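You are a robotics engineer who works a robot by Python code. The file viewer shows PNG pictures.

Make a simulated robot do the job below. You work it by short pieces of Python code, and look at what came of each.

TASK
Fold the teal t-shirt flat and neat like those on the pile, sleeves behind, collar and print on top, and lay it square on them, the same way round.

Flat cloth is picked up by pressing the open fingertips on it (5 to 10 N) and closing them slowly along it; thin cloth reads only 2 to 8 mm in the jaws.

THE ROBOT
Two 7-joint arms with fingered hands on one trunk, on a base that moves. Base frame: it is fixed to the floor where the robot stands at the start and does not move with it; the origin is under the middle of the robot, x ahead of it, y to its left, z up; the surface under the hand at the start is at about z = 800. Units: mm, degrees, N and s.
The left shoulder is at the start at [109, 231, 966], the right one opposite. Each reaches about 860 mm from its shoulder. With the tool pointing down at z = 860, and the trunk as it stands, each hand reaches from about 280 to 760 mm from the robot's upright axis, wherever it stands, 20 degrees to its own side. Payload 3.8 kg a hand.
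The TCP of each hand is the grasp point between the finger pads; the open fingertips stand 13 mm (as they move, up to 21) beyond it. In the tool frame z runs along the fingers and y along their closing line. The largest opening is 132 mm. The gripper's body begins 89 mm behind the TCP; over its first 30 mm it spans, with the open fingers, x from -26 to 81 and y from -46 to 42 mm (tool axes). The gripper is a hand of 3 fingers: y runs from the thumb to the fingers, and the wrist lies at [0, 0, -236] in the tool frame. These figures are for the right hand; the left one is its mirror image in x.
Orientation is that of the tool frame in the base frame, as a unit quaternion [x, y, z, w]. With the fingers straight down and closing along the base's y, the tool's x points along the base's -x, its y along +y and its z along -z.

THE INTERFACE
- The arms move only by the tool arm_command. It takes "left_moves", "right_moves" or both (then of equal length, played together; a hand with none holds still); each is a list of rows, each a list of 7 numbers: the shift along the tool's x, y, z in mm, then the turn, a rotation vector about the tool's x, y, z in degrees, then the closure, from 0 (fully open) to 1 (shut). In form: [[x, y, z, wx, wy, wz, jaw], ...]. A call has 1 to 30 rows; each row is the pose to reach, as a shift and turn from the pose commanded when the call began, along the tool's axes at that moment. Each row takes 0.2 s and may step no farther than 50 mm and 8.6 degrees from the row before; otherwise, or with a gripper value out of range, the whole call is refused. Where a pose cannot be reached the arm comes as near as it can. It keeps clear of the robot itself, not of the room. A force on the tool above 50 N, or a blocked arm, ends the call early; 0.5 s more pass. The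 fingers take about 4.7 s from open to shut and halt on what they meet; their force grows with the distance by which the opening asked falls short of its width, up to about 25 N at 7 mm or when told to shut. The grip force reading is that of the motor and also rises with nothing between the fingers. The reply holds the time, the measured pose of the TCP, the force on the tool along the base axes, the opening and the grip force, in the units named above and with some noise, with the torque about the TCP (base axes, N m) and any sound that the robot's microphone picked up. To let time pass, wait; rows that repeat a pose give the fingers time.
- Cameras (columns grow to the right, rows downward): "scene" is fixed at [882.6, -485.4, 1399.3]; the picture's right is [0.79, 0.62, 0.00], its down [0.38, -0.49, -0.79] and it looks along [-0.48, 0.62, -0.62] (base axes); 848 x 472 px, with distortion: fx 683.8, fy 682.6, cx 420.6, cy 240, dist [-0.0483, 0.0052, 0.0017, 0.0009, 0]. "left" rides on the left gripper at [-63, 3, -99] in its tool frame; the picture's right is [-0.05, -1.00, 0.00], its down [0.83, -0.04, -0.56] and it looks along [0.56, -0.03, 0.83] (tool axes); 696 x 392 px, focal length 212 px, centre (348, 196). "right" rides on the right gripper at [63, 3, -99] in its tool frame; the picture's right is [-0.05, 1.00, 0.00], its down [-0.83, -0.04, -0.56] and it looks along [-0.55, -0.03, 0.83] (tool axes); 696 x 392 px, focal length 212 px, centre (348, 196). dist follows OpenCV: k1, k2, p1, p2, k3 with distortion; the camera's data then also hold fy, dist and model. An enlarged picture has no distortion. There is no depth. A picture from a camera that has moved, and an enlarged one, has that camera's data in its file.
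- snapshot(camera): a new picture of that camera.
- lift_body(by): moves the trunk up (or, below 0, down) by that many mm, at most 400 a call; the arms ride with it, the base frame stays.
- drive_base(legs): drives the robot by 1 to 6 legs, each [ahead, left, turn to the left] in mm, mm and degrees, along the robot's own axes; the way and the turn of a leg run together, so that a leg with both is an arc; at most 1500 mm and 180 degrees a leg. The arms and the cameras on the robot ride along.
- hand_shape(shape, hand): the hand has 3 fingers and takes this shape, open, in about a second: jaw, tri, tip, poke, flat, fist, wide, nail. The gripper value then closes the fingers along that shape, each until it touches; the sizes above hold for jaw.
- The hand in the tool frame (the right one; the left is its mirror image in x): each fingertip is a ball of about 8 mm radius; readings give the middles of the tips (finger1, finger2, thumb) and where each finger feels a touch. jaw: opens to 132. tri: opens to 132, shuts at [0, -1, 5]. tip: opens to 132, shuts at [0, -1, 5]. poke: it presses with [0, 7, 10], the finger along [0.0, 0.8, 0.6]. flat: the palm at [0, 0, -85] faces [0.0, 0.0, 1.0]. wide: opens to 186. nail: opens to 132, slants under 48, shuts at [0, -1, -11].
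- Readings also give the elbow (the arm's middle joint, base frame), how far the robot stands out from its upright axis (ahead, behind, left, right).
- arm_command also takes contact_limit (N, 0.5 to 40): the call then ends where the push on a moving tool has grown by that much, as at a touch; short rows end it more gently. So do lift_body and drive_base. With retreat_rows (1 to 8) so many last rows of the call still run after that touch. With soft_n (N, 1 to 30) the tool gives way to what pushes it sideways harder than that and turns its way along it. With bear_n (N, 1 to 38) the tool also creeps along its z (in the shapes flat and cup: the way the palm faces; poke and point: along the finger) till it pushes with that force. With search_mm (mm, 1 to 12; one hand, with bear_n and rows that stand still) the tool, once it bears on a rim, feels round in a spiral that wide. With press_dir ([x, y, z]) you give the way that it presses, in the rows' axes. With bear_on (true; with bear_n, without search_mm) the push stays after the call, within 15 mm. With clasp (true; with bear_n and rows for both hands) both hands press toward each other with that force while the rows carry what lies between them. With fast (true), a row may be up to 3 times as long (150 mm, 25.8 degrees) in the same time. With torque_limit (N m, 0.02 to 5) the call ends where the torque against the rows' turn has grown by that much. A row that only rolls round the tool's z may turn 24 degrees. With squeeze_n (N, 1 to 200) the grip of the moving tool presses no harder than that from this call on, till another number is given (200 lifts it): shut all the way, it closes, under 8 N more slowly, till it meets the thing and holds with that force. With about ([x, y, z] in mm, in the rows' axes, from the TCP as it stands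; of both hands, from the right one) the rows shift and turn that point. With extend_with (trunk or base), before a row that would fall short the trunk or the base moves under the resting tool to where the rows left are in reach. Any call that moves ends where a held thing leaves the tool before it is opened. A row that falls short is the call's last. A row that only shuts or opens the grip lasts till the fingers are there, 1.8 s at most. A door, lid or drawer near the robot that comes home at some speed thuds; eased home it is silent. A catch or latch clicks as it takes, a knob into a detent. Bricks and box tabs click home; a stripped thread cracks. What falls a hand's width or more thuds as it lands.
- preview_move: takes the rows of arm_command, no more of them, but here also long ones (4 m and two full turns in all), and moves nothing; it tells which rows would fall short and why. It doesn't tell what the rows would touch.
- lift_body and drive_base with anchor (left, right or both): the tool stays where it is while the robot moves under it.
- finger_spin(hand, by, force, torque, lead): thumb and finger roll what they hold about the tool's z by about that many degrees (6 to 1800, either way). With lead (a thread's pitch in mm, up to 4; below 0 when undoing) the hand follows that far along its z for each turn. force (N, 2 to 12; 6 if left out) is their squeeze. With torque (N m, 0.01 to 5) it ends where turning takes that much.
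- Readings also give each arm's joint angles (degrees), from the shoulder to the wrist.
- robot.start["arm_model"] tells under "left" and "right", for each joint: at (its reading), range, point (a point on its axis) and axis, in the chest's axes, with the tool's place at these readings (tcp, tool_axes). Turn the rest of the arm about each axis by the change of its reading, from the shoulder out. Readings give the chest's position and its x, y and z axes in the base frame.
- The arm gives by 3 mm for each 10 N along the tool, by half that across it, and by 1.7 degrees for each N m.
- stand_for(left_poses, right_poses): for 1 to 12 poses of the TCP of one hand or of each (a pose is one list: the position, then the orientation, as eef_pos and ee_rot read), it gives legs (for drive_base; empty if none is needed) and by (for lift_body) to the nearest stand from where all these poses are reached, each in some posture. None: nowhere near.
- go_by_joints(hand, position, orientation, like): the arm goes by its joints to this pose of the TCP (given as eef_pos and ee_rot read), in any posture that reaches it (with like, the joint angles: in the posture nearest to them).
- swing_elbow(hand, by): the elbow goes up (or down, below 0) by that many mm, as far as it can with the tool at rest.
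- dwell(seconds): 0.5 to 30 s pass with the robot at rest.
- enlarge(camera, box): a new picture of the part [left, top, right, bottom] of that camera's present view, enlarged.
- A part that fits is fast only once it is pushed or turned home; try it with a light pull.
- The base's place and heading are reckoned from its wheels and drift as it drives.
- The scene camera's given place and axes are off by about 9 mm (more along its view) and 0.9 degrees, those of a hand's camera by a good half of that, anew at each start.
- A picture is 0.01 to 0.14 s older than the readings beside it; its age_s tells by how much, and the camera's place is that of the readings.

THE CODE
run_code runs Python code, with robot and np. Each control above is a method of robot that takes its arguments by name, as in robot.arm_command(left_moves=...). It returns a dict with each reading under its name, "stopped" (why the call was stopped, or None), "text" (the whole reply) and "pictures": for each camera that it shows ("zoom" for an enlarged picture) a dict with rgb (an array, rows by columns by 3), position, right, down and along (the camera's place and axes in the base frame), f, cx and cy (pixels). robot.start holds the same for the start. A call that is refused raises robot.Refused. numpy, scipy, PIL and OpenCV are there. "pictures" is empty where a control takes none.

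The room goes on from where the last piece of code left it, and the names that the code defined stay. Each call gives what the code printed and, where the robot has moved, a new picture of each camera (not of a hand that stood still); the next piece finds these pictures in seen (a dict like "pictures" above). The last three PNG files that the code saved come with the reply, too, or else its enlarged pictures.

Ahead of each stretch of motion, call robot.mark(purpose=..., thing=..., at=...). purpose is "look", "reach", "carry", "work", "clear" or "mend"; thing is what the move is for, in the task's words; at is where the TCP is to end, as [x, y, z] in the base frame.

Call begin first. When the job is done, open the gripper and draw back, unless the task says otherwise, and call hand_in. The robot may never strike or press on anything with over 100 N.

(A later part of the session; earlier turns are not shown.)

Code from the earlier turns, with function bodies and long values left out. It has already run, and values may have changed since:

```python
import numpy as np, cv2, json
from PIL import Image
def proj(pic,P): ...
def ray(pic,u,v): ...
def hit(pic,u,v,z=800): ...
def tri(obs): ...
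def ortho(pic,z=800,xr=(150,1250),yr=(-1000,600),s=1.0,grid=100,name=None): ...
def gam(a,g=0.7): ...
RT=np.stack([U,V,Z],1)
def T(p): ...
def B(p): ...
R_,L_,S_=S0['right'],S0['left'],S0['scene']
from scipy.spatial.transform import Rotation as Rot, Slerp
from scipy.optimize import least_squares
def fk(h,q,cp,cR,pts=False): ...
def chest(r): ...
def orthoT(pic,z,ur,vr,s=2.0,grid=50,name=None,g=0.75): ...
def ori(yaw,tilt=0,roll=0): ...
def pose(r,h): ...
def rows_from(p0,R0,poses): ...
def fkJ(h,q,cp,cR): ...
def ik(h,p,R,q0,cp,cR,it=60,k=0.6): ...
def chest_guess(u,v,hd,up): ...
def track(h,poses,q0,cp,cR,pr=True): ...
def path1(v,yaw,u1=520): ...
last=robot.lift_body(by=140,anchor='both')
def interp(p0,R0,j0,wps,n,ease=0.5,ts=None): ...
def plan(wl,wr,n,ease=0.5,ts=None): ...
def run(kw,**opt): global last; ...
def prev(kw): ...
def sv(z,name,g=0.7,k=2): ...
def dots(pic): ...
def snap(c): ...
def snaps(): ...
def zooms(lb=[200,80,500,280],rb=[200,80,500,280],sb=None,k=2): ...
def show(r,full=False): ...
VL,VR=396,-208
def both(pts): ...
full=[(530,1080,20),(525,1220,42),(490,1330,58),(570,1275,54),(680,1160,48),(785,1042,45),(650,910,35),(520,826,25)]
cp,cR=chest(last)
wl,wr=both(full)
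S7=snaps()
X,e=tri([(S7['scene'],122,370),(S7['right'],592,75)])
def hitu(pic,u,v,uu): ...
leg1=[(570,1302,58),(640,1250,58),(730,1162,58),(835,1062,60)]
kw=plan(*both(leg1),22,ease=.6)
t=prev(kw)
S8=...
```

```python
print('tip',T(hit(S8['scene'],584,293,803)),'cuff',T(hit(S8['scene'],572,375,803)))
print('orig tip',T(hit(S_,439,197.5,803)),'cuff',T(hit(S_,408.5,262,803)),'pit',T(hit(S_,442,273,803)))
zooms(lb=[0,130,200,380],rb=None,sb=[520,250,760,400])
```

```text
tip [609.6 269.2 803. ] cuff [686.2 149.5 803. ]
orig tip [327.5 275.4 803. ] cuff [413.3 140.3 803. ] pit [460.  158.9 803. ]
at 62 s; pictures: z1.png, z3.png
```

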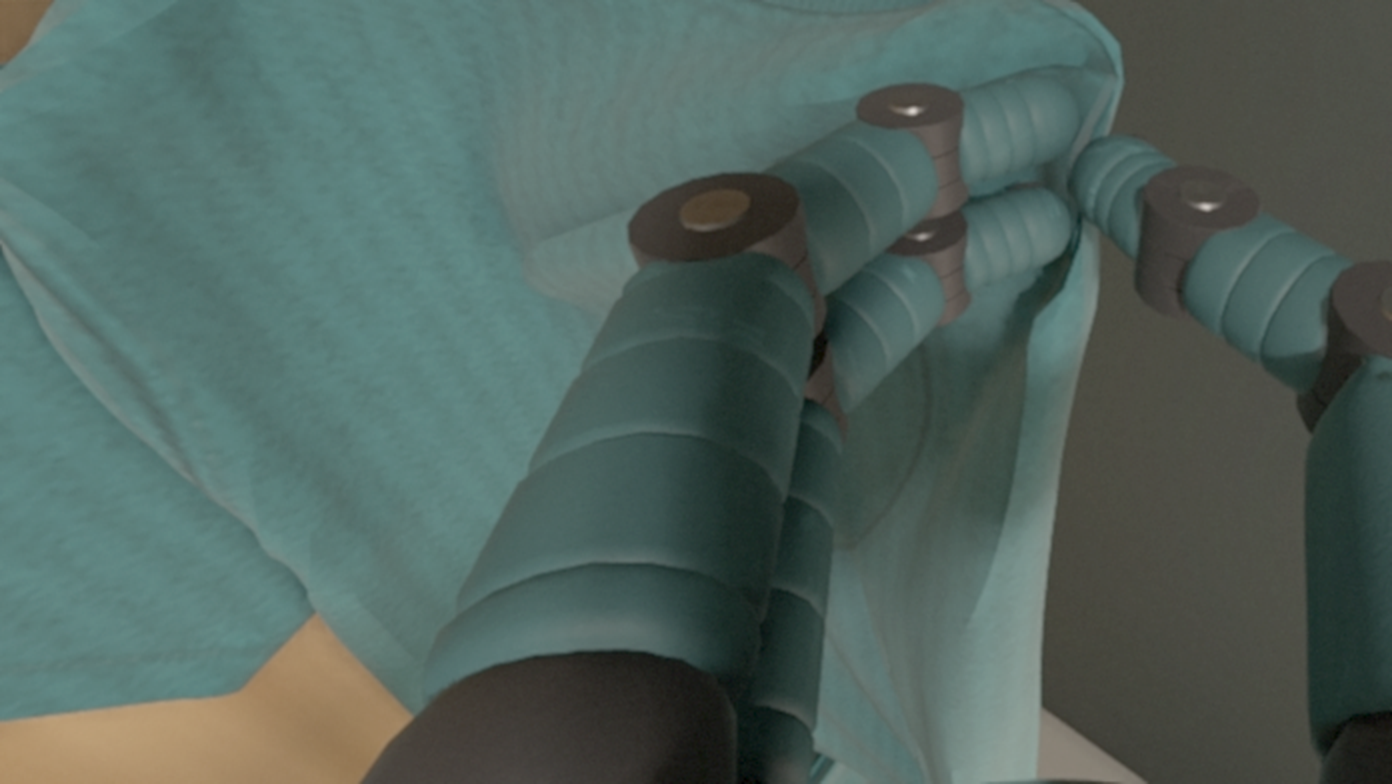

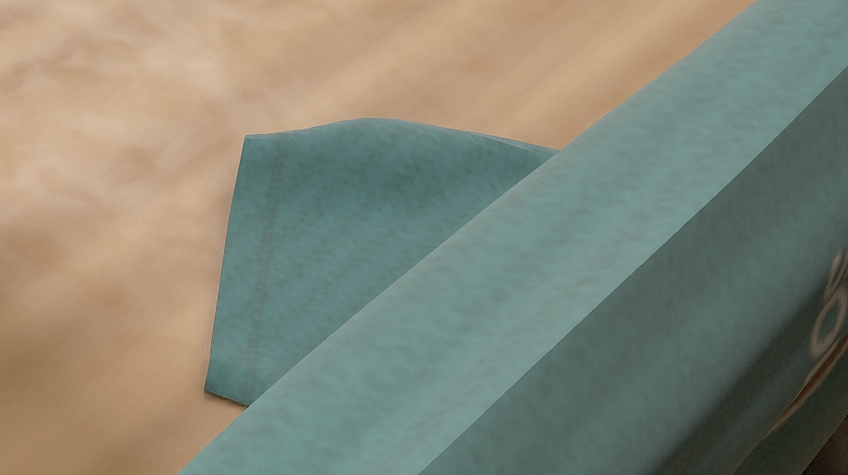

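```python
leg2=[(790,1025,54),(700,940,42),(600,858,30)]
kw=plan(*both(leg2),18,ease=.6)
t=prev(kw)
if 'would fall short' not in t:
    robot.mark(purpose='work',thing='teal t-shirt',at=B([565,VR,825]).tolist())
    run(kw); S9=snaps()
    a=orthoT(S9['left'],810,(450,950),(0,520),s=1.5);b=orthoT(S9['right'],810,(450,950),(-330,300),s=1.5)
    Image.fromarray(np.hstack([a,b])).save('p1.png'); orthoT(S9['scene'],810,(450,950),(-300,520),s=1.6,name='p2.png')
```

```text
every row is in reach
left fingertips at the last pose, as now bent (base frame): [[659.0, 294.0, 851.0], [655.0, 270.0, 851.0], [670.0, 279.0, 860.0]]
right fingertips at the last pose, as now bent (base frame): [[547.0, -325.0, 851.0], [551.0, -302.0, 851.0], [564.0, -316.0, 861.0]]
t 66.5 stopped None
left T [600.1 397.1 857.1] z [0.5, -0.0, -0.86] y [-0.86, 0.0, -0.5] F [ 0.3 -0.3 -0.5] gap 8.1 grip 25.0
    q [109.1, 76.3, -91.0, 94.0, -100.4, 48.9, 38.9] elbow [ 216.1  513.9 1137.9] 
right T [ 600.  -208.2  858.9] z [0.5, -0.0, -0.87] y [-0.87, 0.0, -0.5] F [ 0.4  0.6 -0.3] gap 0.5 grip 24.7
    q [105.9, 89.2, -88.1, 121.1, 62.7, -63.2, -102.8] elbow [ 336.7 -455.4 1149. ]
at 67 s; pictures: scene, right, left, p1.png, p2.png
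```

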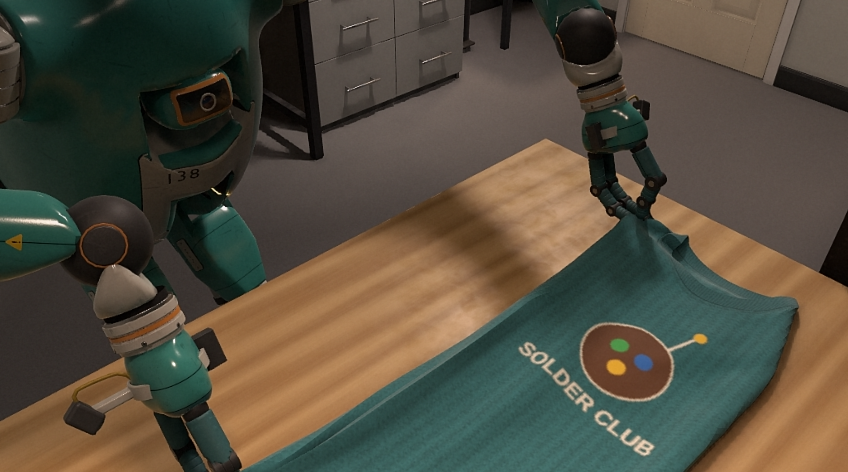

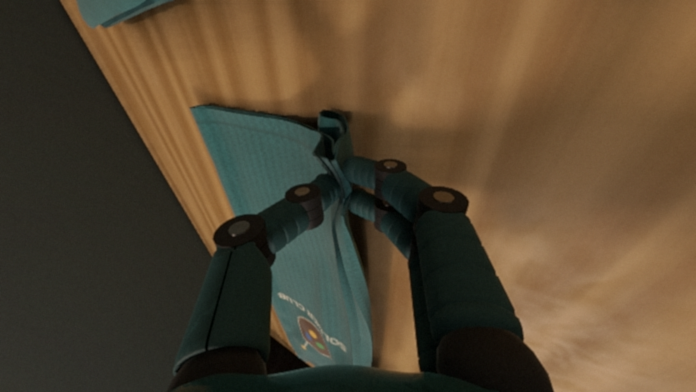

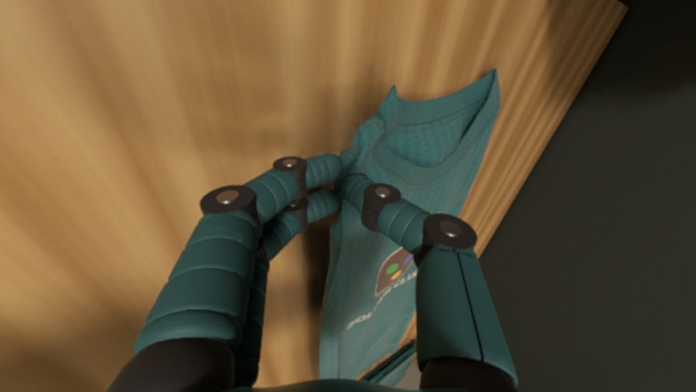

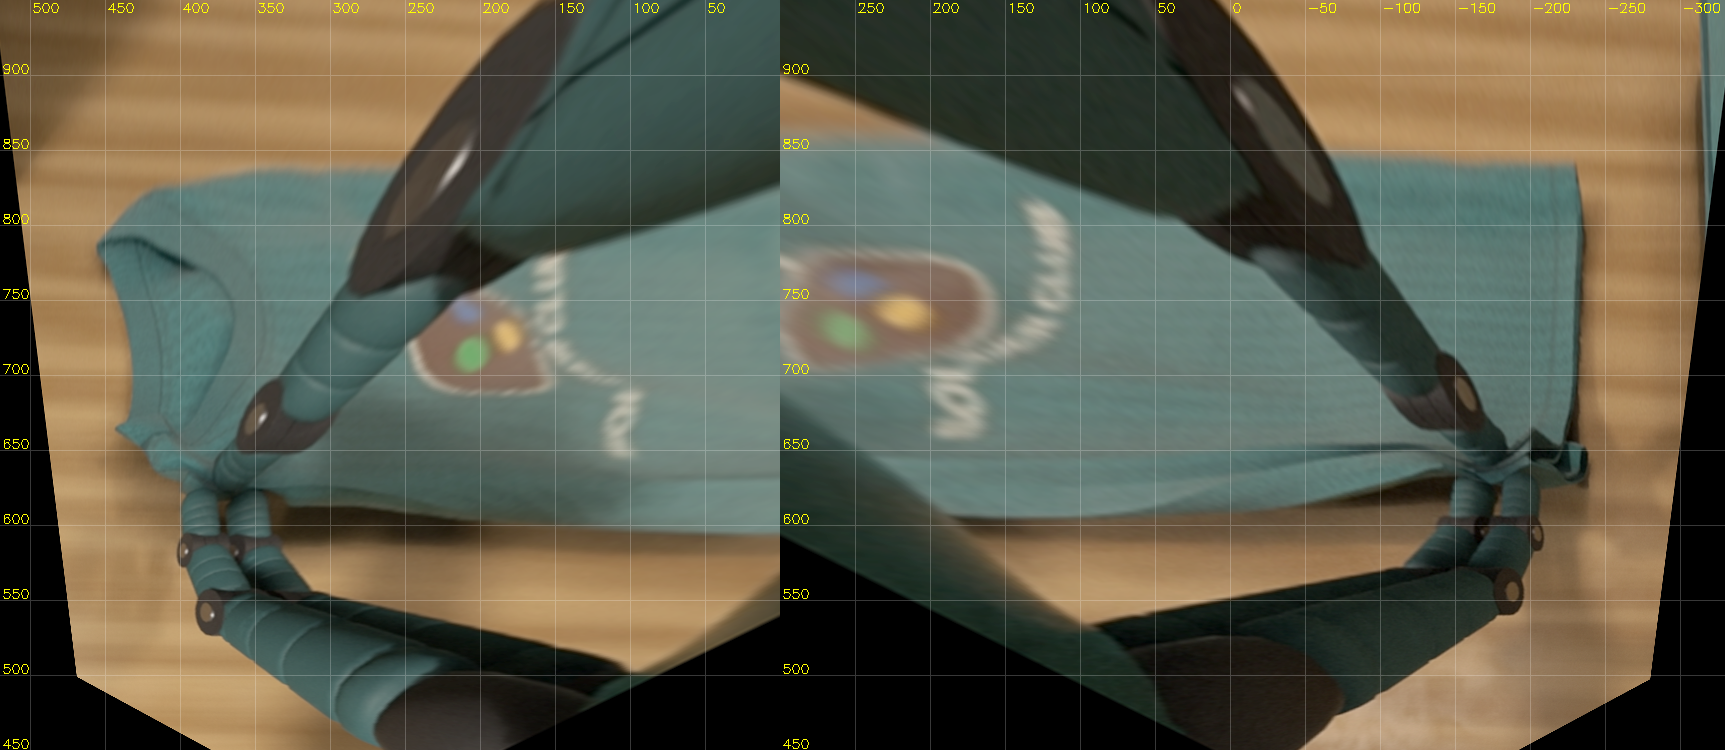

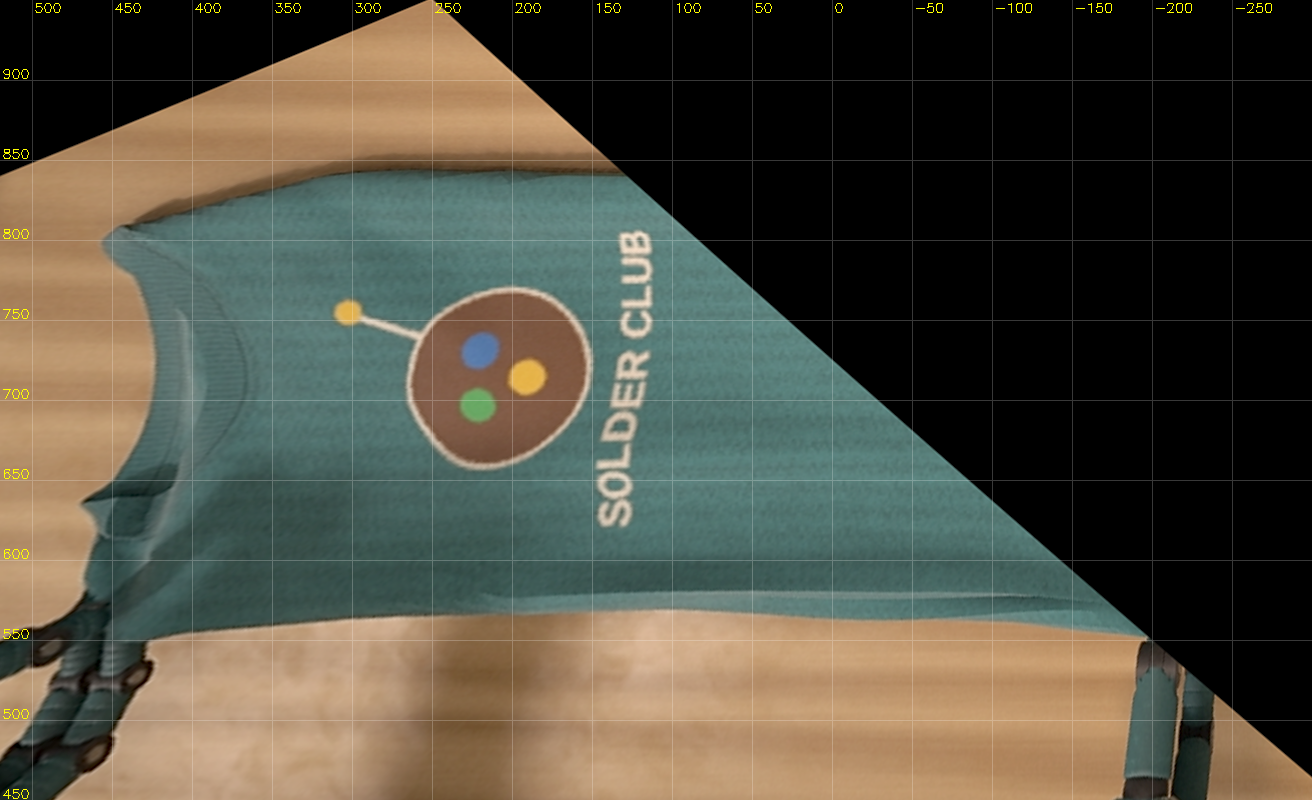

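```python
robot.mark(purpose='work',thing='teal t-shirt',at=B([574,VR,826]).tolist())
run(plan([(B([568,VL+1,825]),ori(180,30),1)],[(B([574,VR-1,826]),ori(180,30),1)],6))
robot.mark(purpose='clear',thing='teal t-shirt',at=B([545,VR,900]).tolist())
kw=plan([(B([564,VL+1,827]),ori(180,30),.82),(B([552,VL+1,850]),ori(180,26),.74),(B([545,VL-5,905]),ori(180,15),.68)],[(B([570,VR-1,828]),ori(180,30),.82),(B([558,VR-1,850]),ori(180,26),.74),(B([555,VR+5,905]),ori(180,15),.68)],12,ts=[.4,.65,1],ease=0)
run(kw); S10=snaps()
def views(S,z=810,ur=(450,950)):
    a=orthoT(S['left'],z,ur,(0,520),s=1.5);b=orthoT(S['right'],z,ur,(-330,300),s=1.5)
    Image.fromarray(np.hstack([a,b])).save('p1.png'); orthoT(S['scene'],z,ur,(-300,520),s=1.6,name='p2.png')
views(S10)
zooms(lb=None,rb=[150,40,450,240])
```

```text
t 68.6 stopped None
left T [567.6 396.7 824.8] z [0.49, -0.0, -0.87] y [-0.87, 0.0, -0.49] F [-0.2 -0.4 -0.5] gap 8.1 grip 25.1
    q [105.5, 79.3, -91.9, 100.7, -106.3, 46.5, 44.6] elbow [ 199.5  526.1 1130. ] 
right T [ 573.8 -208.7  825.9] z [0.5, -0.0, -0.87] y [-0.87, 0.0, -0.5] F [0.1 0.4 0.1] gap 0.5 grip 25.3
    q [101.4, 89.4, -89.4, 125.9, 55.4, -62.3, -96.1] elbow [ 334.4 -459.8 1138. ] 
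t 71.5 stopped None
left T [545.  390.9 905.4] z [0.26, 0.0, -0.97] y [-0.97, -0.0, -0.26] F [-0.2 -0.2 -0.7] gap 41.9 grip 0.0
    q [116.9, 77.8, -89.5, 93.7, -84.7, 69.3, 31.4] elbow [ 211.4  511.  1167.1] 
right T [ 554.2 -202.9  904.9] z [0.26, 0.0, -0.97] y [-0.97, -0.0, -0.26] F [ 0.  -0.1 -0.3] gap 42.8 grip 0.1
    q [112.2, 90.2, -82.7, 118.3, 87.6, -75.7, -114.6] elbow [ 332.1 -453.2 1167. ]
at 71 s; pictures: scene, right, left, p1.png, p2.png, z2.png
```

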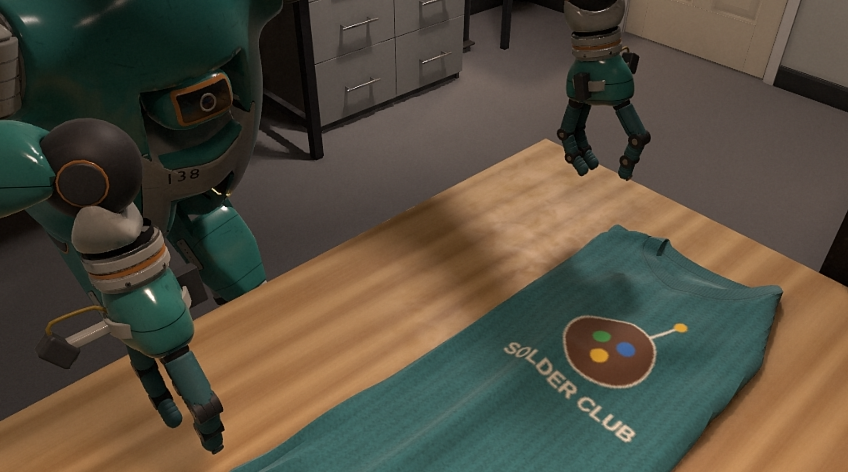

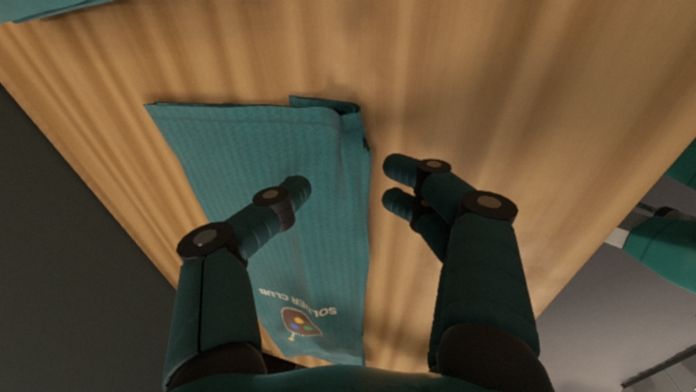

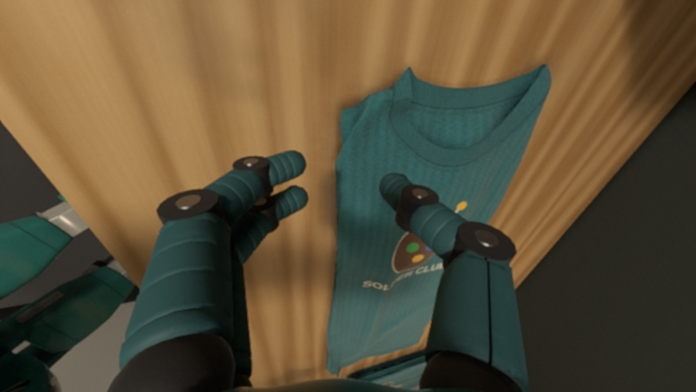

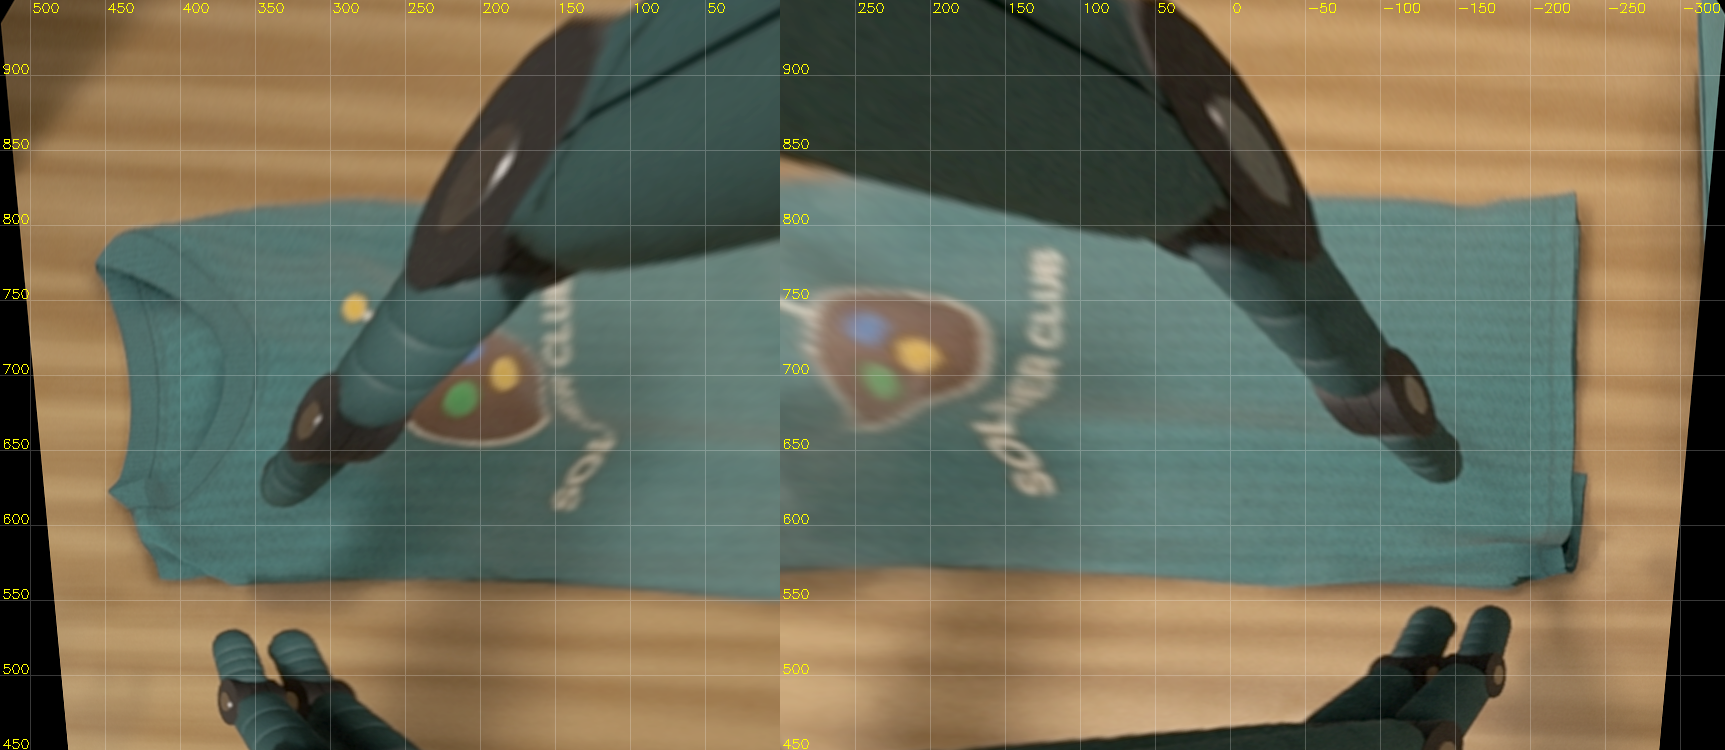

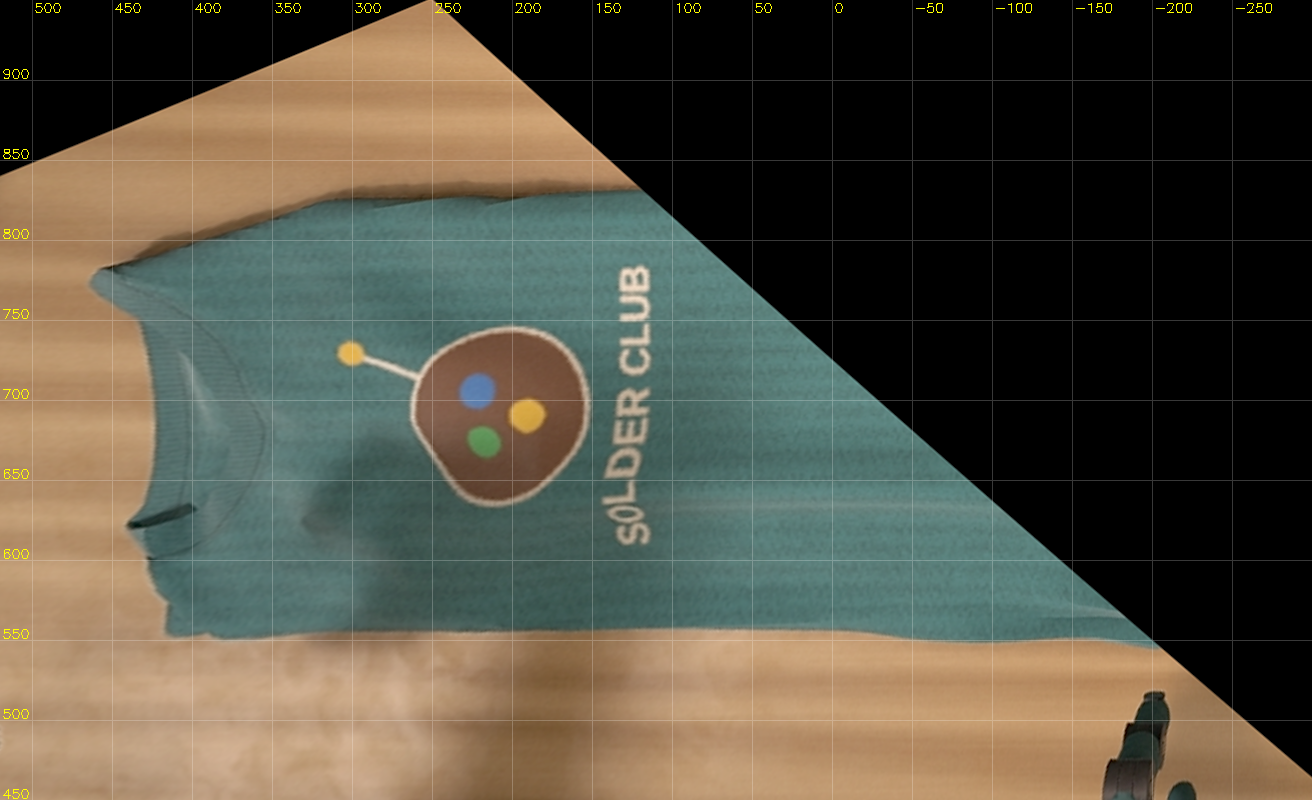

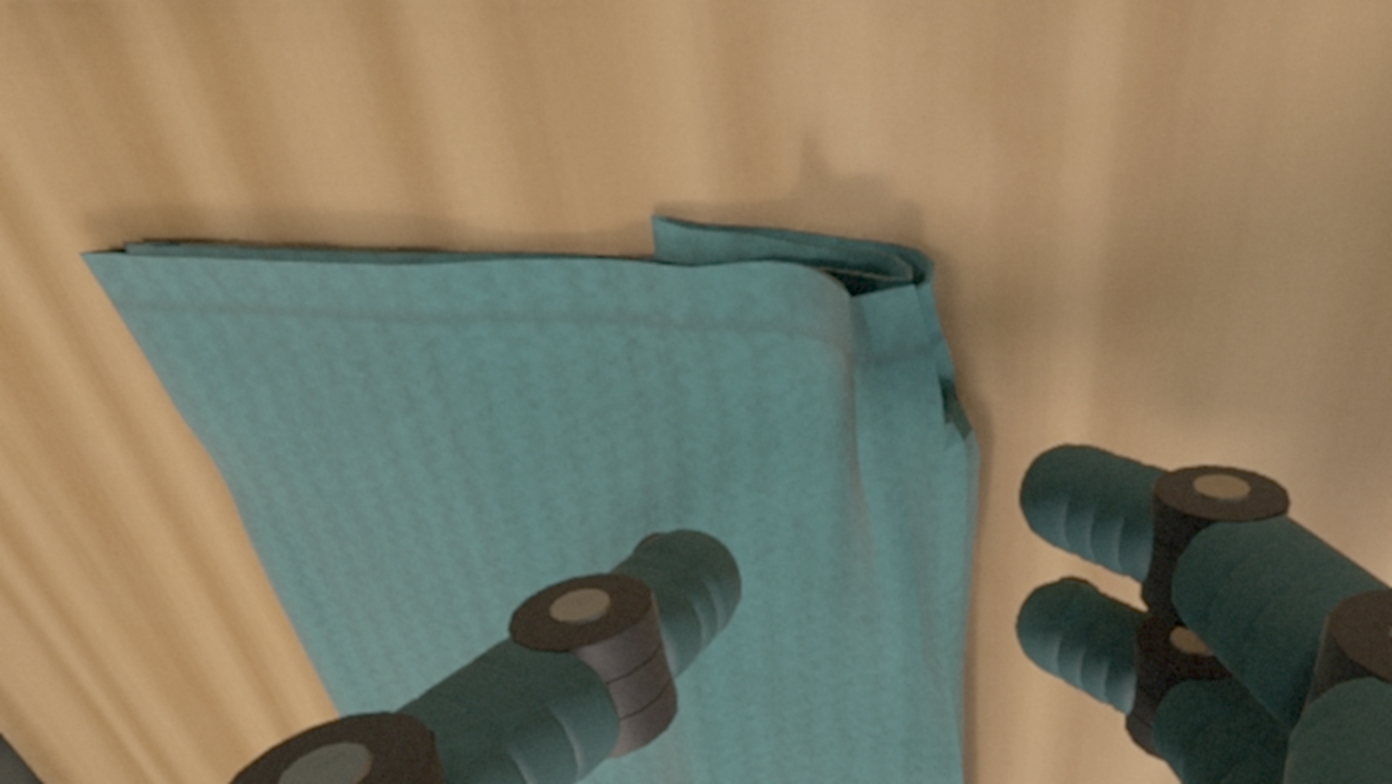

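```python
# calibrate scene camera on the flat shirt seen at the start
cor=[((439,197.5),(345,287,803)),((408.5,262),(428,153,803)),((442,273),(472,171,803)),((141.5,456),(475,-241,803)),((546,139),(336,546,800)),((632.3,373.1),(733,211,803)),((608.9,357),(700,211,803)),((680,243.5),(641,455,803)),((787.5,300),(789,453,803)),((575,218),(513,399,803))]
def adj(pic,x):
    R=Rot.from_rotvec(x[3:]).as_matrix(); q=dict(pic); q['position']=pic['position']+x[:3]
    for k in ('right','down','along'): q[k]=R@pic[k]
    return q
def res(x):
    c=adj(S_,x); return np.r_[np.concatenate([proj(c,B(P))-px for px,P in cor])/1.5,x[:3]/9,x[3:]/0.016]
sol=least_squares(res,np.zeros(6),x_scale=[1,1,1,.002,.002,.002]); XS=sol.x; print(XS[:3],np.degrees(XS[3:]),np.round(sol.fun[:-6]*1.5,1))
def sc(p): return adj(p,XS)
sv(robot.enlarge(camera='scene',box=[440,200,800,472])['pictures']['zoom'],'z3.png',.6,2)
zl10=robot.enlarge(camera='left',box=[320,150,500,330])['pictures']['zoom'];sv(zl10,'z1.png',.6,2)
zr10=robot.enlarge(camera='right',box=[240,250,380,375])['pictures']['zoom'];sv(zr10,'z2.png',.6,2)
```

```text
[ -6.6  19.6 -20.8] [ 0.3 -0.1 -0.6] [ 2.2 -0.1  1.8  0.6  1.3  0.  -2.1  1.5  2.3  0.5  0.6 -0.1 -0.6 -0.7 -1.4 -0.3 -5.9 -1.3  3.7 -0.2]
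at 71 s; pictures: z3.png, z1.png, z2.png
```

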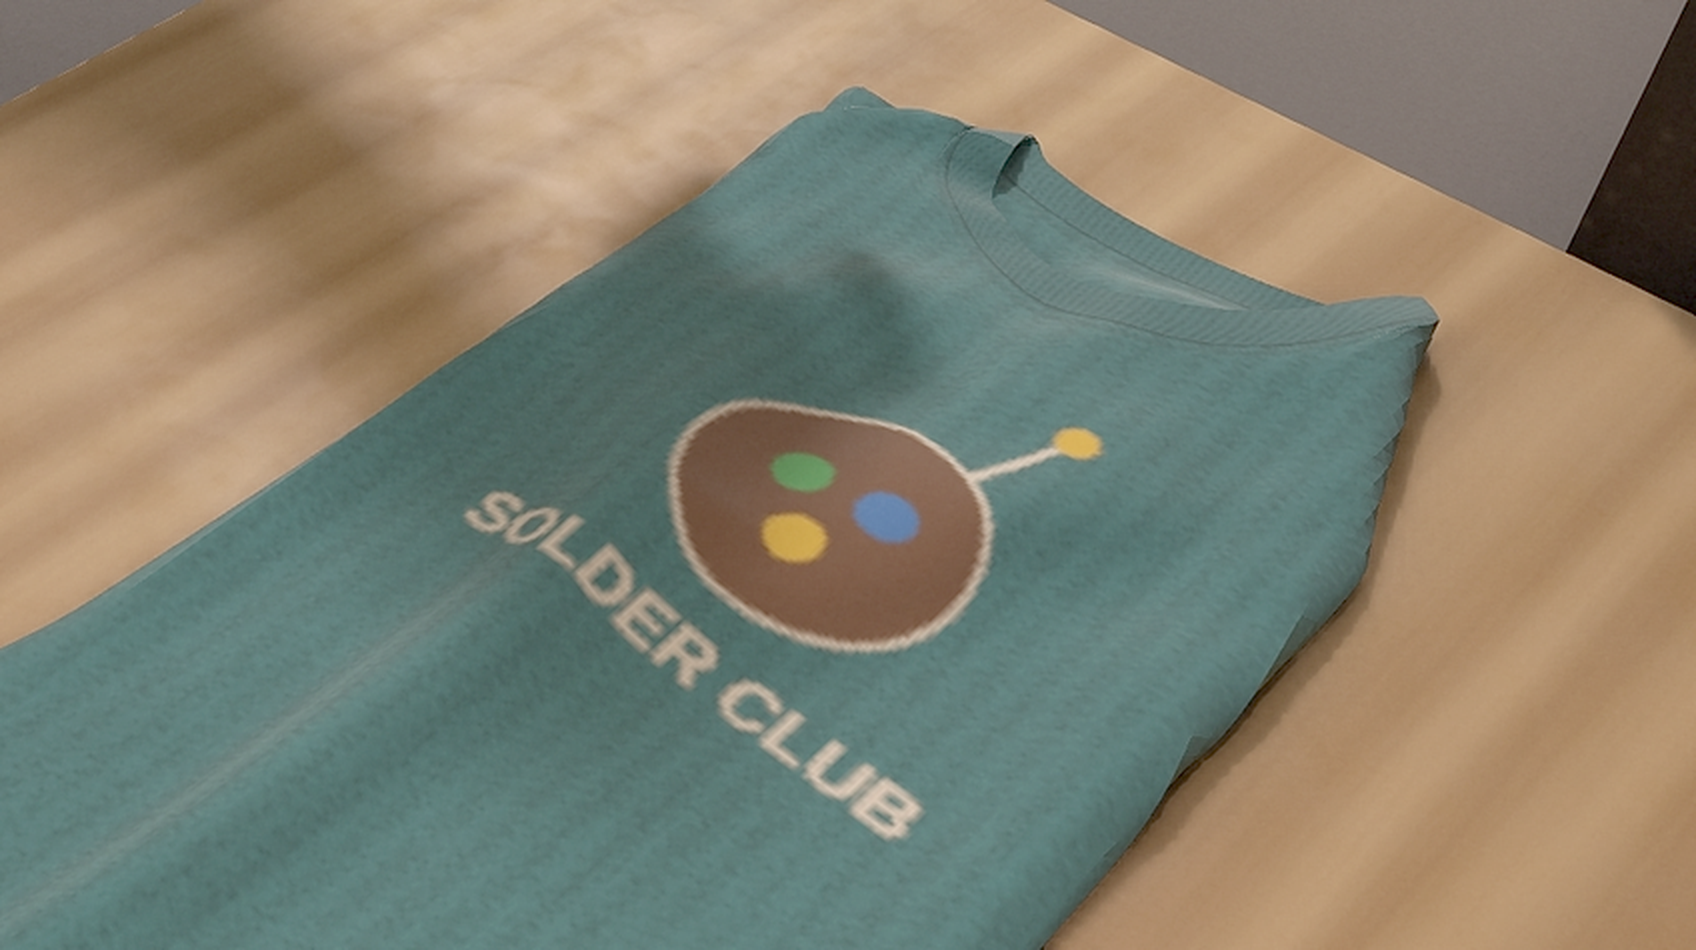

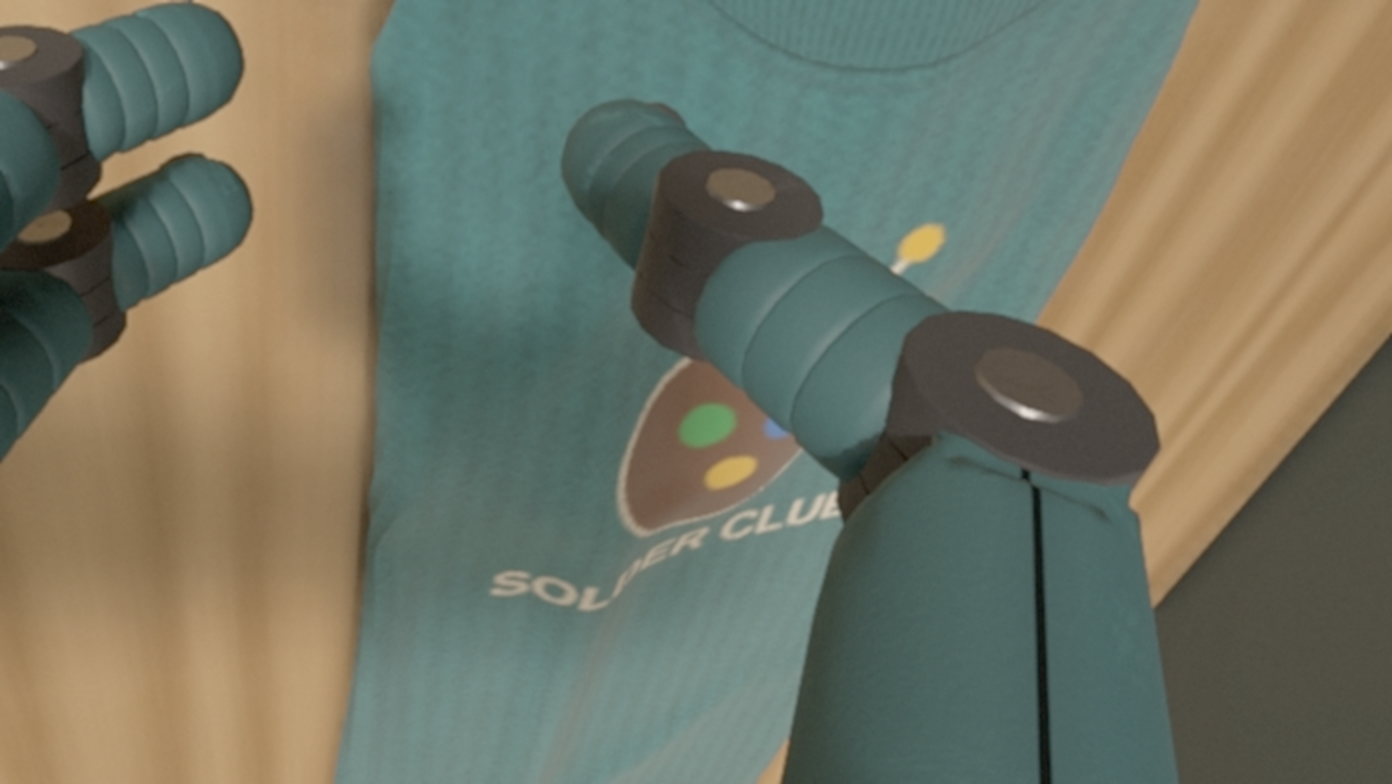

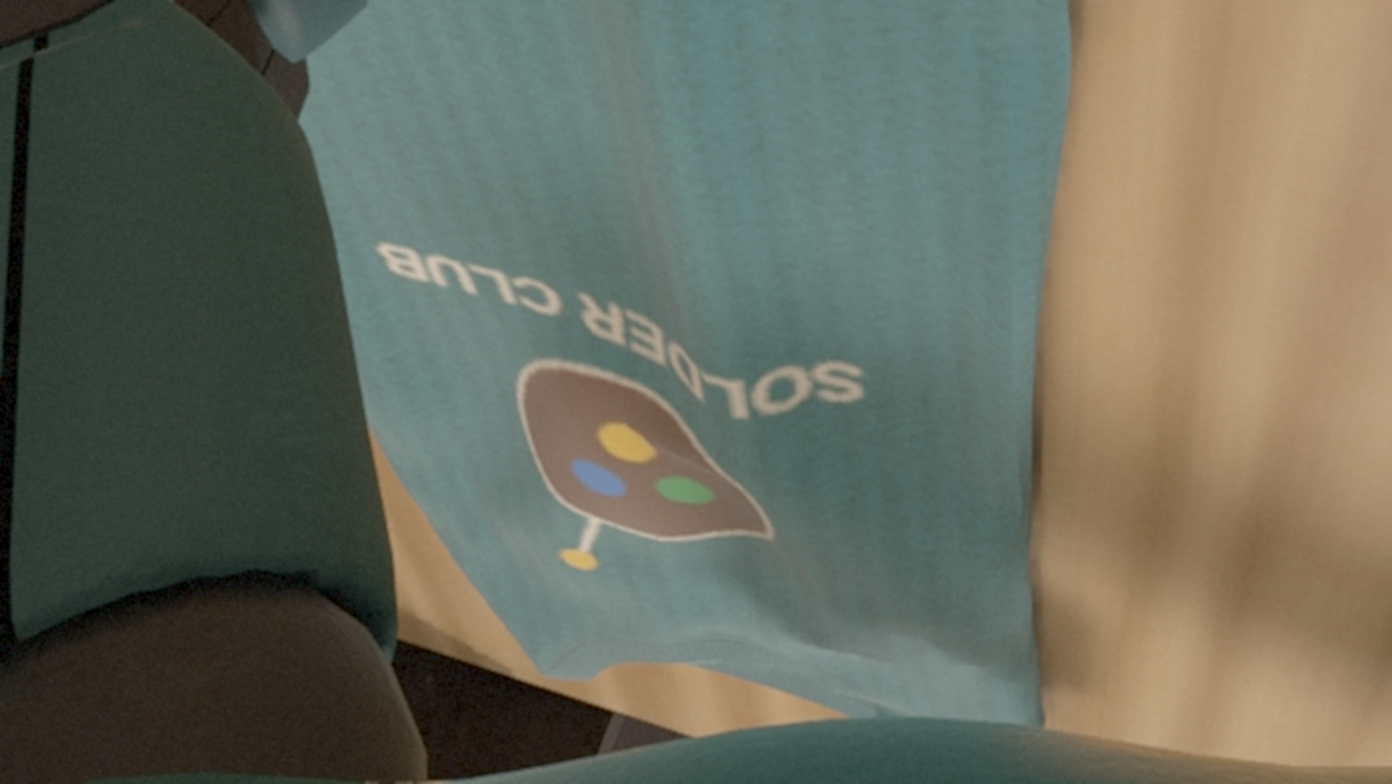

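```python
for n,(a,b) in dict(green=((707,424),(686,490)),yellow=((730,472),(626,442)),ant=((922,243),(579,559)),S=((515,584),(838,382)),O=((555,592),(785,390)),L=((592,600),(735,400)),R=((690,540),(605,315)),C=((738,524),(540,297))).items():
    X,e=tri([(zl10,a[0]/2,a[1]/2),(zr10,b[0]/2,b[1]/2)]);print(n,T(X),e)
cpN,cRN=chest(last); bow=np.degrees(np.arcsin(cRN[2,0]*-1)); print(cpN,bow,last['robot x, y, heading'])
def chest_at(u,v,hd,up=140):
    x=np.interp(up,[0,140,236],[64.7,39,20]); z=951.4+up*(131.2/140); bw=np.interp(up,[0,140,236],[35.6,25.9,19])
    Rb=RT@Rot.from_euler('z',hd,degrees=True).as_matrix()
    return B([u,v,0])+Rb@np.array([x,0,z]), Rb@Rot.from_euler('y',bw,degrees=True).as_matrix()
qL,qR=last['left_joint angles'],last['right_joint angles']
for stand in [(100,50,10),(120,100,10),(120,0,25),(130,-50,30),(130,-100,30),(130,100,0)]:
    cp,cR=chest_at(*stand); print(stand)
    for yl in (90,270): track('left',[(B([600,400,900]),ori(180)),(B([590,95,900]),ori((yl+180)/2)),(B([590,95,820]),ori(yl))],qL,cp,cR,False); o=track('left',[(B([590,95,900]),ori((yl+180)/2)),(B([590,95,820]),ori(yl))],qL,cp,cR,False)[-1]; print('  L',yl,np.round(o[0]),'e %.0f m %.0f'%o[1:3],np.round(T(o[3][3])))
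    o=track('right',[(B([700,-50,900]),ori(135)),(B([795,95,820]),ori(90))],qR,cp,cR,False)[-1]; print('  R',np.round(o[0]),'e %.0f m %.0f'%o[1:3],np.round(T(o[3][3])))
```

```text
green [685.3 215.5 814.7] [array([5. , 1.8]), array([ 4.9, -2.5])]
yellow [701.3 187.5 816.1] [array([5.1, 2.1]), array([ 5.4, -3. ])]
ant [740.5 289.1 818.8] [array([5.2, 1.8]), array([ 3.8, -2.6])]
S [625.4 134.  807.8] [array([3.8, 0.9]), array([ 4.9, -1.3])]
O [639.8 132.7 814.1] [array([3.9, 1.2]), array([ 5.1, -1.7])]
L [653.  131.9 820.3] [array([4.3, 1.5]), array([ 5.5, -2.2])]
R [703.5 132.2 804.9] [array([4. , 1.7]), array([ 5.1, -2.5])]
C [727.  133.1 803.4] [array([4.4, 2.1]), array([ 5.6, -3. ])]
[  38.2    0.1 1085.5] 25.588199474854274 [-1.0, 3.2, 0.1]
(100, 50, 10)
  L 90 [119.  32. -89.  87. -83.  77. -21.] e 0 m 38 [ 460.  357. 1121.]
  L 270 [126.  32. -99.  87. -76.  70. 158.] e 0 m 14 [ 458.  345. 1153.]
  R [114.  15. -73.  11.  88. -86. -60.] e 4 m 9 [ 519.  -31. 1073.]
(120, 100, 10)
  L 90 [121.  25. -89.  86. -82.  77. -15.] e 0 m 38 [ 485.  368. 1121.]
  L 270 [ 130.   25. -101.   86.  -72.   67.  162.] e 0 m 10 [ 479.  351. 1166.]
  R [111.  36. -79.  48.  93. -85. -44.] e 0 m 30 [ 568.  -99. 1081.]
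(120, 0, 25)
  L 90 [122.  21. -89.  79. -81.  77. -32.] e 0 m 38 [ 412.  327. 1118.]
  L 270 [127.  20. -96.  79. -75.  72. 147.] e 0 m 25 [ 411.  319. 1142.]
  R [108.  48. -80.  59.  94. -84. -31.] e 0 m 31 [ 619. -145. 1087.]
(130, -50, 30)
  L 90 [122.  22. -89.  80. -82.  77. -37.] e 0 m 38 [ 390.  308. 1118.]
  L 270 [125.  22. -94.  80. -77.  73. 142.] e 0 m 30 [ 390.  302. 1137.]
  R [108.  50. -80.  61.  94. -83. -25.] e 0 m 32 [ 641. -160. 1088.]
(130, -100, 30)
  L 90 [120.  28. -89.  82. -82.  77. -42.] e 0 m 38 [ 374.  293. 1119.]
  L 270 [123.  28. -94.  82. -78.  74. 138.] e 0 m 34 [ 375.  288. 1134.]
  R [109.  39. -79.  47.  93. -85. -29.] e 0 m 30 [ 626. -151. 1080.]
(130, 100, 0)
  L 90 [118.  39. -89. 100. -85.  76.  -5.] e 0 m 39 [ 534.  381. 1125.]
  L 270 [ 130.   38. -105.  100.  -75.   63.  172.] e 2 m 0 [ 526.  358. 1183.]
  R [116.   8. -74.  11.  88. -87. -63.] e 1 m 9 [ 516.  -16. 1073.]
at 71 s; pictures: none, as the robot has not moved
```

```python
Sc=sc(S10['scene'])
def hity(pic,u,v,y):
    d=ray(pic,u,v);return pic['position']+d*(y-pic['position'][1])/d[1]
for n,px in dict(n138=(183,177),cam=(208,103),bellylow=(165,240),front=(243,178),front2=(260,110)).items(): print(n,hity(Sc,*px,0))
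zb=robot.enlarge(camera='left',box=[0,170,180,392])['pictures']['zoom'];sv(zb,'z1.png',.5,2)
zb2=robot.enlarge(camera='right',box=[520,120,696,392])['pictures']['zoom'];sv(zb2,'z2.png',.5,2)
print('knee L',hity(S10['left'],122,283,100),'knee R',hity(S10['right'],607,238,-100))
def laypath(v,yaw): return [(B([800,v,1210]),ori(yaw,45)),(B([965,v,1195]),ori(yaw,70)),(B([860,v,1090]),ori(yaw,58)),(B([740,v,965]),ori(yaw,45)),(B([625,v,865]),ori(yaw,30))]
for stand in [(130,-200,-15),(130,-250,-10),(130,-150,-20),(100,-220,-15),(130,-200,-25)]:
    cp,cR=chest_at(*stand); print(stand)
    track('left',laypath(-345,180),[120,40,-90,80,-80,70,60],cp,cR); track('right',laypath(-555,0),[110,60,-80,80,80,-70,40],cp,cR)
```

```text
n138 [ 72.6   0.  825.1]
cam [175.5   0.  978.7]
bellylow [-35.2   0.  653.3]
front [221.5   0.  881.9]
front2 [ 279.3    0.  1001. ]
knee L [275.1 100.  728.4] knee R [ 250.9 -100.   727.8]
(130, -200, -15)
l [ 800. -345. 1210.] [ 148.   34.  -85.   57. -102.   90.   67.] err 0 margin 22 elbow [ 525.  -83. 1281.]
l [ 965. -345. 1195.] [ 139.   24.  -97.   32. -120.   58.   65.] err 0 margin 30 elbow [ 541. -132. 1215.]
l [ 860. -345. 1090.] [ 137.   38.  -94.   73. -122.   77.   86.] err 0 margin 33 elbow [ 564.  -62. 1222.]
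l [ 740. -345.  965.] [ 132.   38.  -94.   95. -116.   84.  104.] err 0 margin 31 elbow [ 574.  -53. 1198.]
l [ 625. -345.  865.] [ 127.   34.  -94.  106. -109.   83.  117.] err 0 margin 32 elbow [ 580.  -71. 1164.]
r [ 800. -555. 1210.] [131.  55. -61.  60.  80. -79.  20.] err 0 margin 36 elbow [ 389. -629. 1220.]
r [ 965. -555. 1195.] [129.  28. -52.  11.  75. -39.  -7.] err 4 margin 9 elbow [ 457. -502. 1188.]
r [ 860. -555. 1090.] [110.  55. -55.  73.  60. -57.  31.] err 0 margin 58 elbow [ 396. -659. 1119.]
r [ 740. -555.  965.] [ 97.  70. -58. 102.  62. -63.  45.] err 0 margin 42 elbow [ 327. -721. 1093.]
r [ 625. -555.  865.] [ 90.  78. -63. 118.  67. -66.  51.] err 0 margin 26 elbow [ 279. -748. 1088.]
(130, -250, -10)
l [ 800. -345. 1210.] [ 148.   36.  -83.   62. -102.   89.   65.] err 0 margin 22 elbow [ 517.  -87. 1280.]
l [ 965. -345. 1195.] [ 139.   26.  -95.   38. -121.   57.   65.] err 0 margin 31 elbow [ 536. -136. 1220.]
l [ 860. -345. 1090.] [ 136.   39.  -92.   76. -123.   75.   84.] err 0 margin 34 elbow [ 552.  -66. 1220.]
l [ 740. -345.  965.] [ 131.   41.  -93.  100. -118.   82.  102.] err 0 margin 33 elbow [ 562.  -53. 1196.]
l [ 625. -345.  865.] [ 126.   37.  -93.  111. -111.   83.  115.] err 0 margin 32 elbow [ 569.  -67. 1162.]
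r [ 800. -555. 1210.] [131.  60. -63.  70.  79. -81.  30.] err 0 margin 34 elbow [ 408. -678. 1223.]
r [ 965. -555. 1195.] [122.  42. -56.  42.  59. -46.  21.] err 0 margin 40 elbow [ 469. -605. 1165.]
r [ 860. -555. 1090.] [109.  60. -56.  82.  56. -61.  42.] err 0 margin 54 elbow [ 418. -706. 1124.]
r [ 740. -555.  965.] [ 98.  73. -60. 109.  59. -67.  56.] err 0 margin 35 elbow [ 359. -762. 1103.]
r [ 625. -555.  865.] [ 91.  80. -65. 125.  63. -69.  63.] err 0 margin 19 elbow [ 319. -786. 1096.]
(130, -150, -20)
l [ 800. -345. 1210.] [ 149.   32.  -87.   50. -102.   90.   67.] err 0 margin 21 elbow [ 529.  -82. 1279.]
l [ 965. -345. 1195.] [ 138.   19.  -99.   19. -117.   58.   61.] err 0 margin 17 elbow [ 536. -143. 1201.]
l [ 860. -345. 1090.] [ 137.   36.  -96.   68. -121.   78.   87.] err 0 margin 33 elbow [ 571.  -59. 1221.]
l [ 740. -345.  965.] [ 133.   36.  -96.   90. -114.   85.  106.] err 0 margin 30 elbow [ 582.  -53. 1199.]
l [ 625. -345.  865.] [ 128.   32.  -95.  100. -107.   83.  118.] err 0 margin 32 elbow [ 586.  -72. 1164.]
r [ 800. -555. 1210.] [132.  47. -59.  44.  81. -77.   8.] err 0 margin 38 elbow [ 378. -565. 1221.]
r [ 965. -555. 1195.] [128.  26. -60.   8.  91. -35. -15.] err 35 margin 6 elbow [ 436. -466. 1177.]
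r [ 860. -555. 1090.] [ 145.    5.  -29.   16.  118. -114. -170.] err 941 margin 1 elbow [ 411. -329. 1244.]
r [ 740. -555.  965.] [ 160.   49. -147.   93.  -46.    5. -163.] err 113 margin 0 elbow [ 323. -545. 1313.]
r [ 625. -555.  865.] [ 121.   77. -103.  109. -103.   46. -134.] err 0 margin 35 elbow [ 258. -686. 1171.]
(100, -220, -15)
l [ 800. -345. 1210.] [ 147.   35.  -85.   53. -103.   87.   62.] err 0 margin 23 elbow [ 502.  -97. 1274.]
l [ 965. -345. 1195.] [ 136.   17.  -96.   11. -113.   51.   51.] err 2 margin 9 elbow [ 502. -187. 1190.]
l [ 860. -345. 1090.] [ 135.   39.  -94.   69. -122.   73.   82.] err 0 margin 35 elbow [ 538.  -71. 1215.]
l [ 740. -345.  965.] [ 130.   42.  -94.   94. -118.   81.  100.] err 0 margin 34 elbow [ 550.  -53. 1191.]
l [ 625. -345.  865.] [ 125.   39.  -94.  106. -110.   82.  113.] err 0 margin 33 elbow [ 557.  -64. 1159.]
r [ 800. -555. 1210.] [133.  47. -61.  49.  78. -78.  17.] err 0 margin 37 elbow [ 382. -611. 1223.]
r [ 965. -555. 1195.] [128.  28. -65.  14.  82. -35.   0.] err 31 margin 12 elbow [ 432. -518. 1175.]
r [ 860. -555. 1090.] [116.  50. -65.  64.  65. -52.  31.] err 0 margin 54 elbow [ 386. -650. 1142.]
r [ 740. -555.  965.] [104.  65. -65.  95.  62. -61.  46.] err 0 margin 49 elbow [ 325. -721. 1105.]
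r [ 625. -555.  865.] [ 96.  73. -68. 112.  66. -66.  53.] err 0 margin 32 elbow [ 282. -751. 1091.]
(130, -200, -25)
l [ 800. -345. 1210.] [ 148.   50.  -87.   72. -103.   95.   73.] err 0 margin 20 elbow [ 566.  -68. 1285.]
l [ 965. -345. 1195.] [ 138.   46.  -96.   58. -129.   68.   75.] err 0 margin 32 elbow [ 591.  -91. 1233.]
l [ 860. -345. 1090.] [ 135.   53.  -93.   87. -124.   83.   90.] err 0 margin 32 elbow [ 602.  -52. 1223.]
l [ 740. -345.  965.] [ 131.   52.  -95.  107. -117.   88.  110.] err 0 margin 27 elbow [ 610.  -56. 1201.]
l [ 625. -345.  865.] [ 125.   47.  -95.  116. -109.   86.  124.] err 0 margin 28 elbow [ 616.  -84. 1165.]
r [ 800. -555. 1210.] [135.  35. -58.  39.  79. -76.  10.] err 0 margin 35 elbow [ 375. -576. 1227.]
r [ 965. -555. 1195.] [130.  17. -65.   9.  90. -32.  -8.] err 45 margin 7 elbow [ 420. -492. 1172.]
r [ 860. -555. 1090.] [ 150.   -4.  -22.    4.  128. -115. -172.] err 970 margin 0 elbow [ 380. -351. 1249.]
r [ 740. -555.  965.] [ 160.   35. -147.   89.  -10.    7. -172.] err 120 margin 0 elbow [ 329. -541. 1317.]
r [ 625. -555.  865.] [ 138.   60. -122.  108. -101.   36. -121.] err 0 margin 25 elbow [ 287. -684. 1226.]
at 71 s; pictures: z1.png, z2.png
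```

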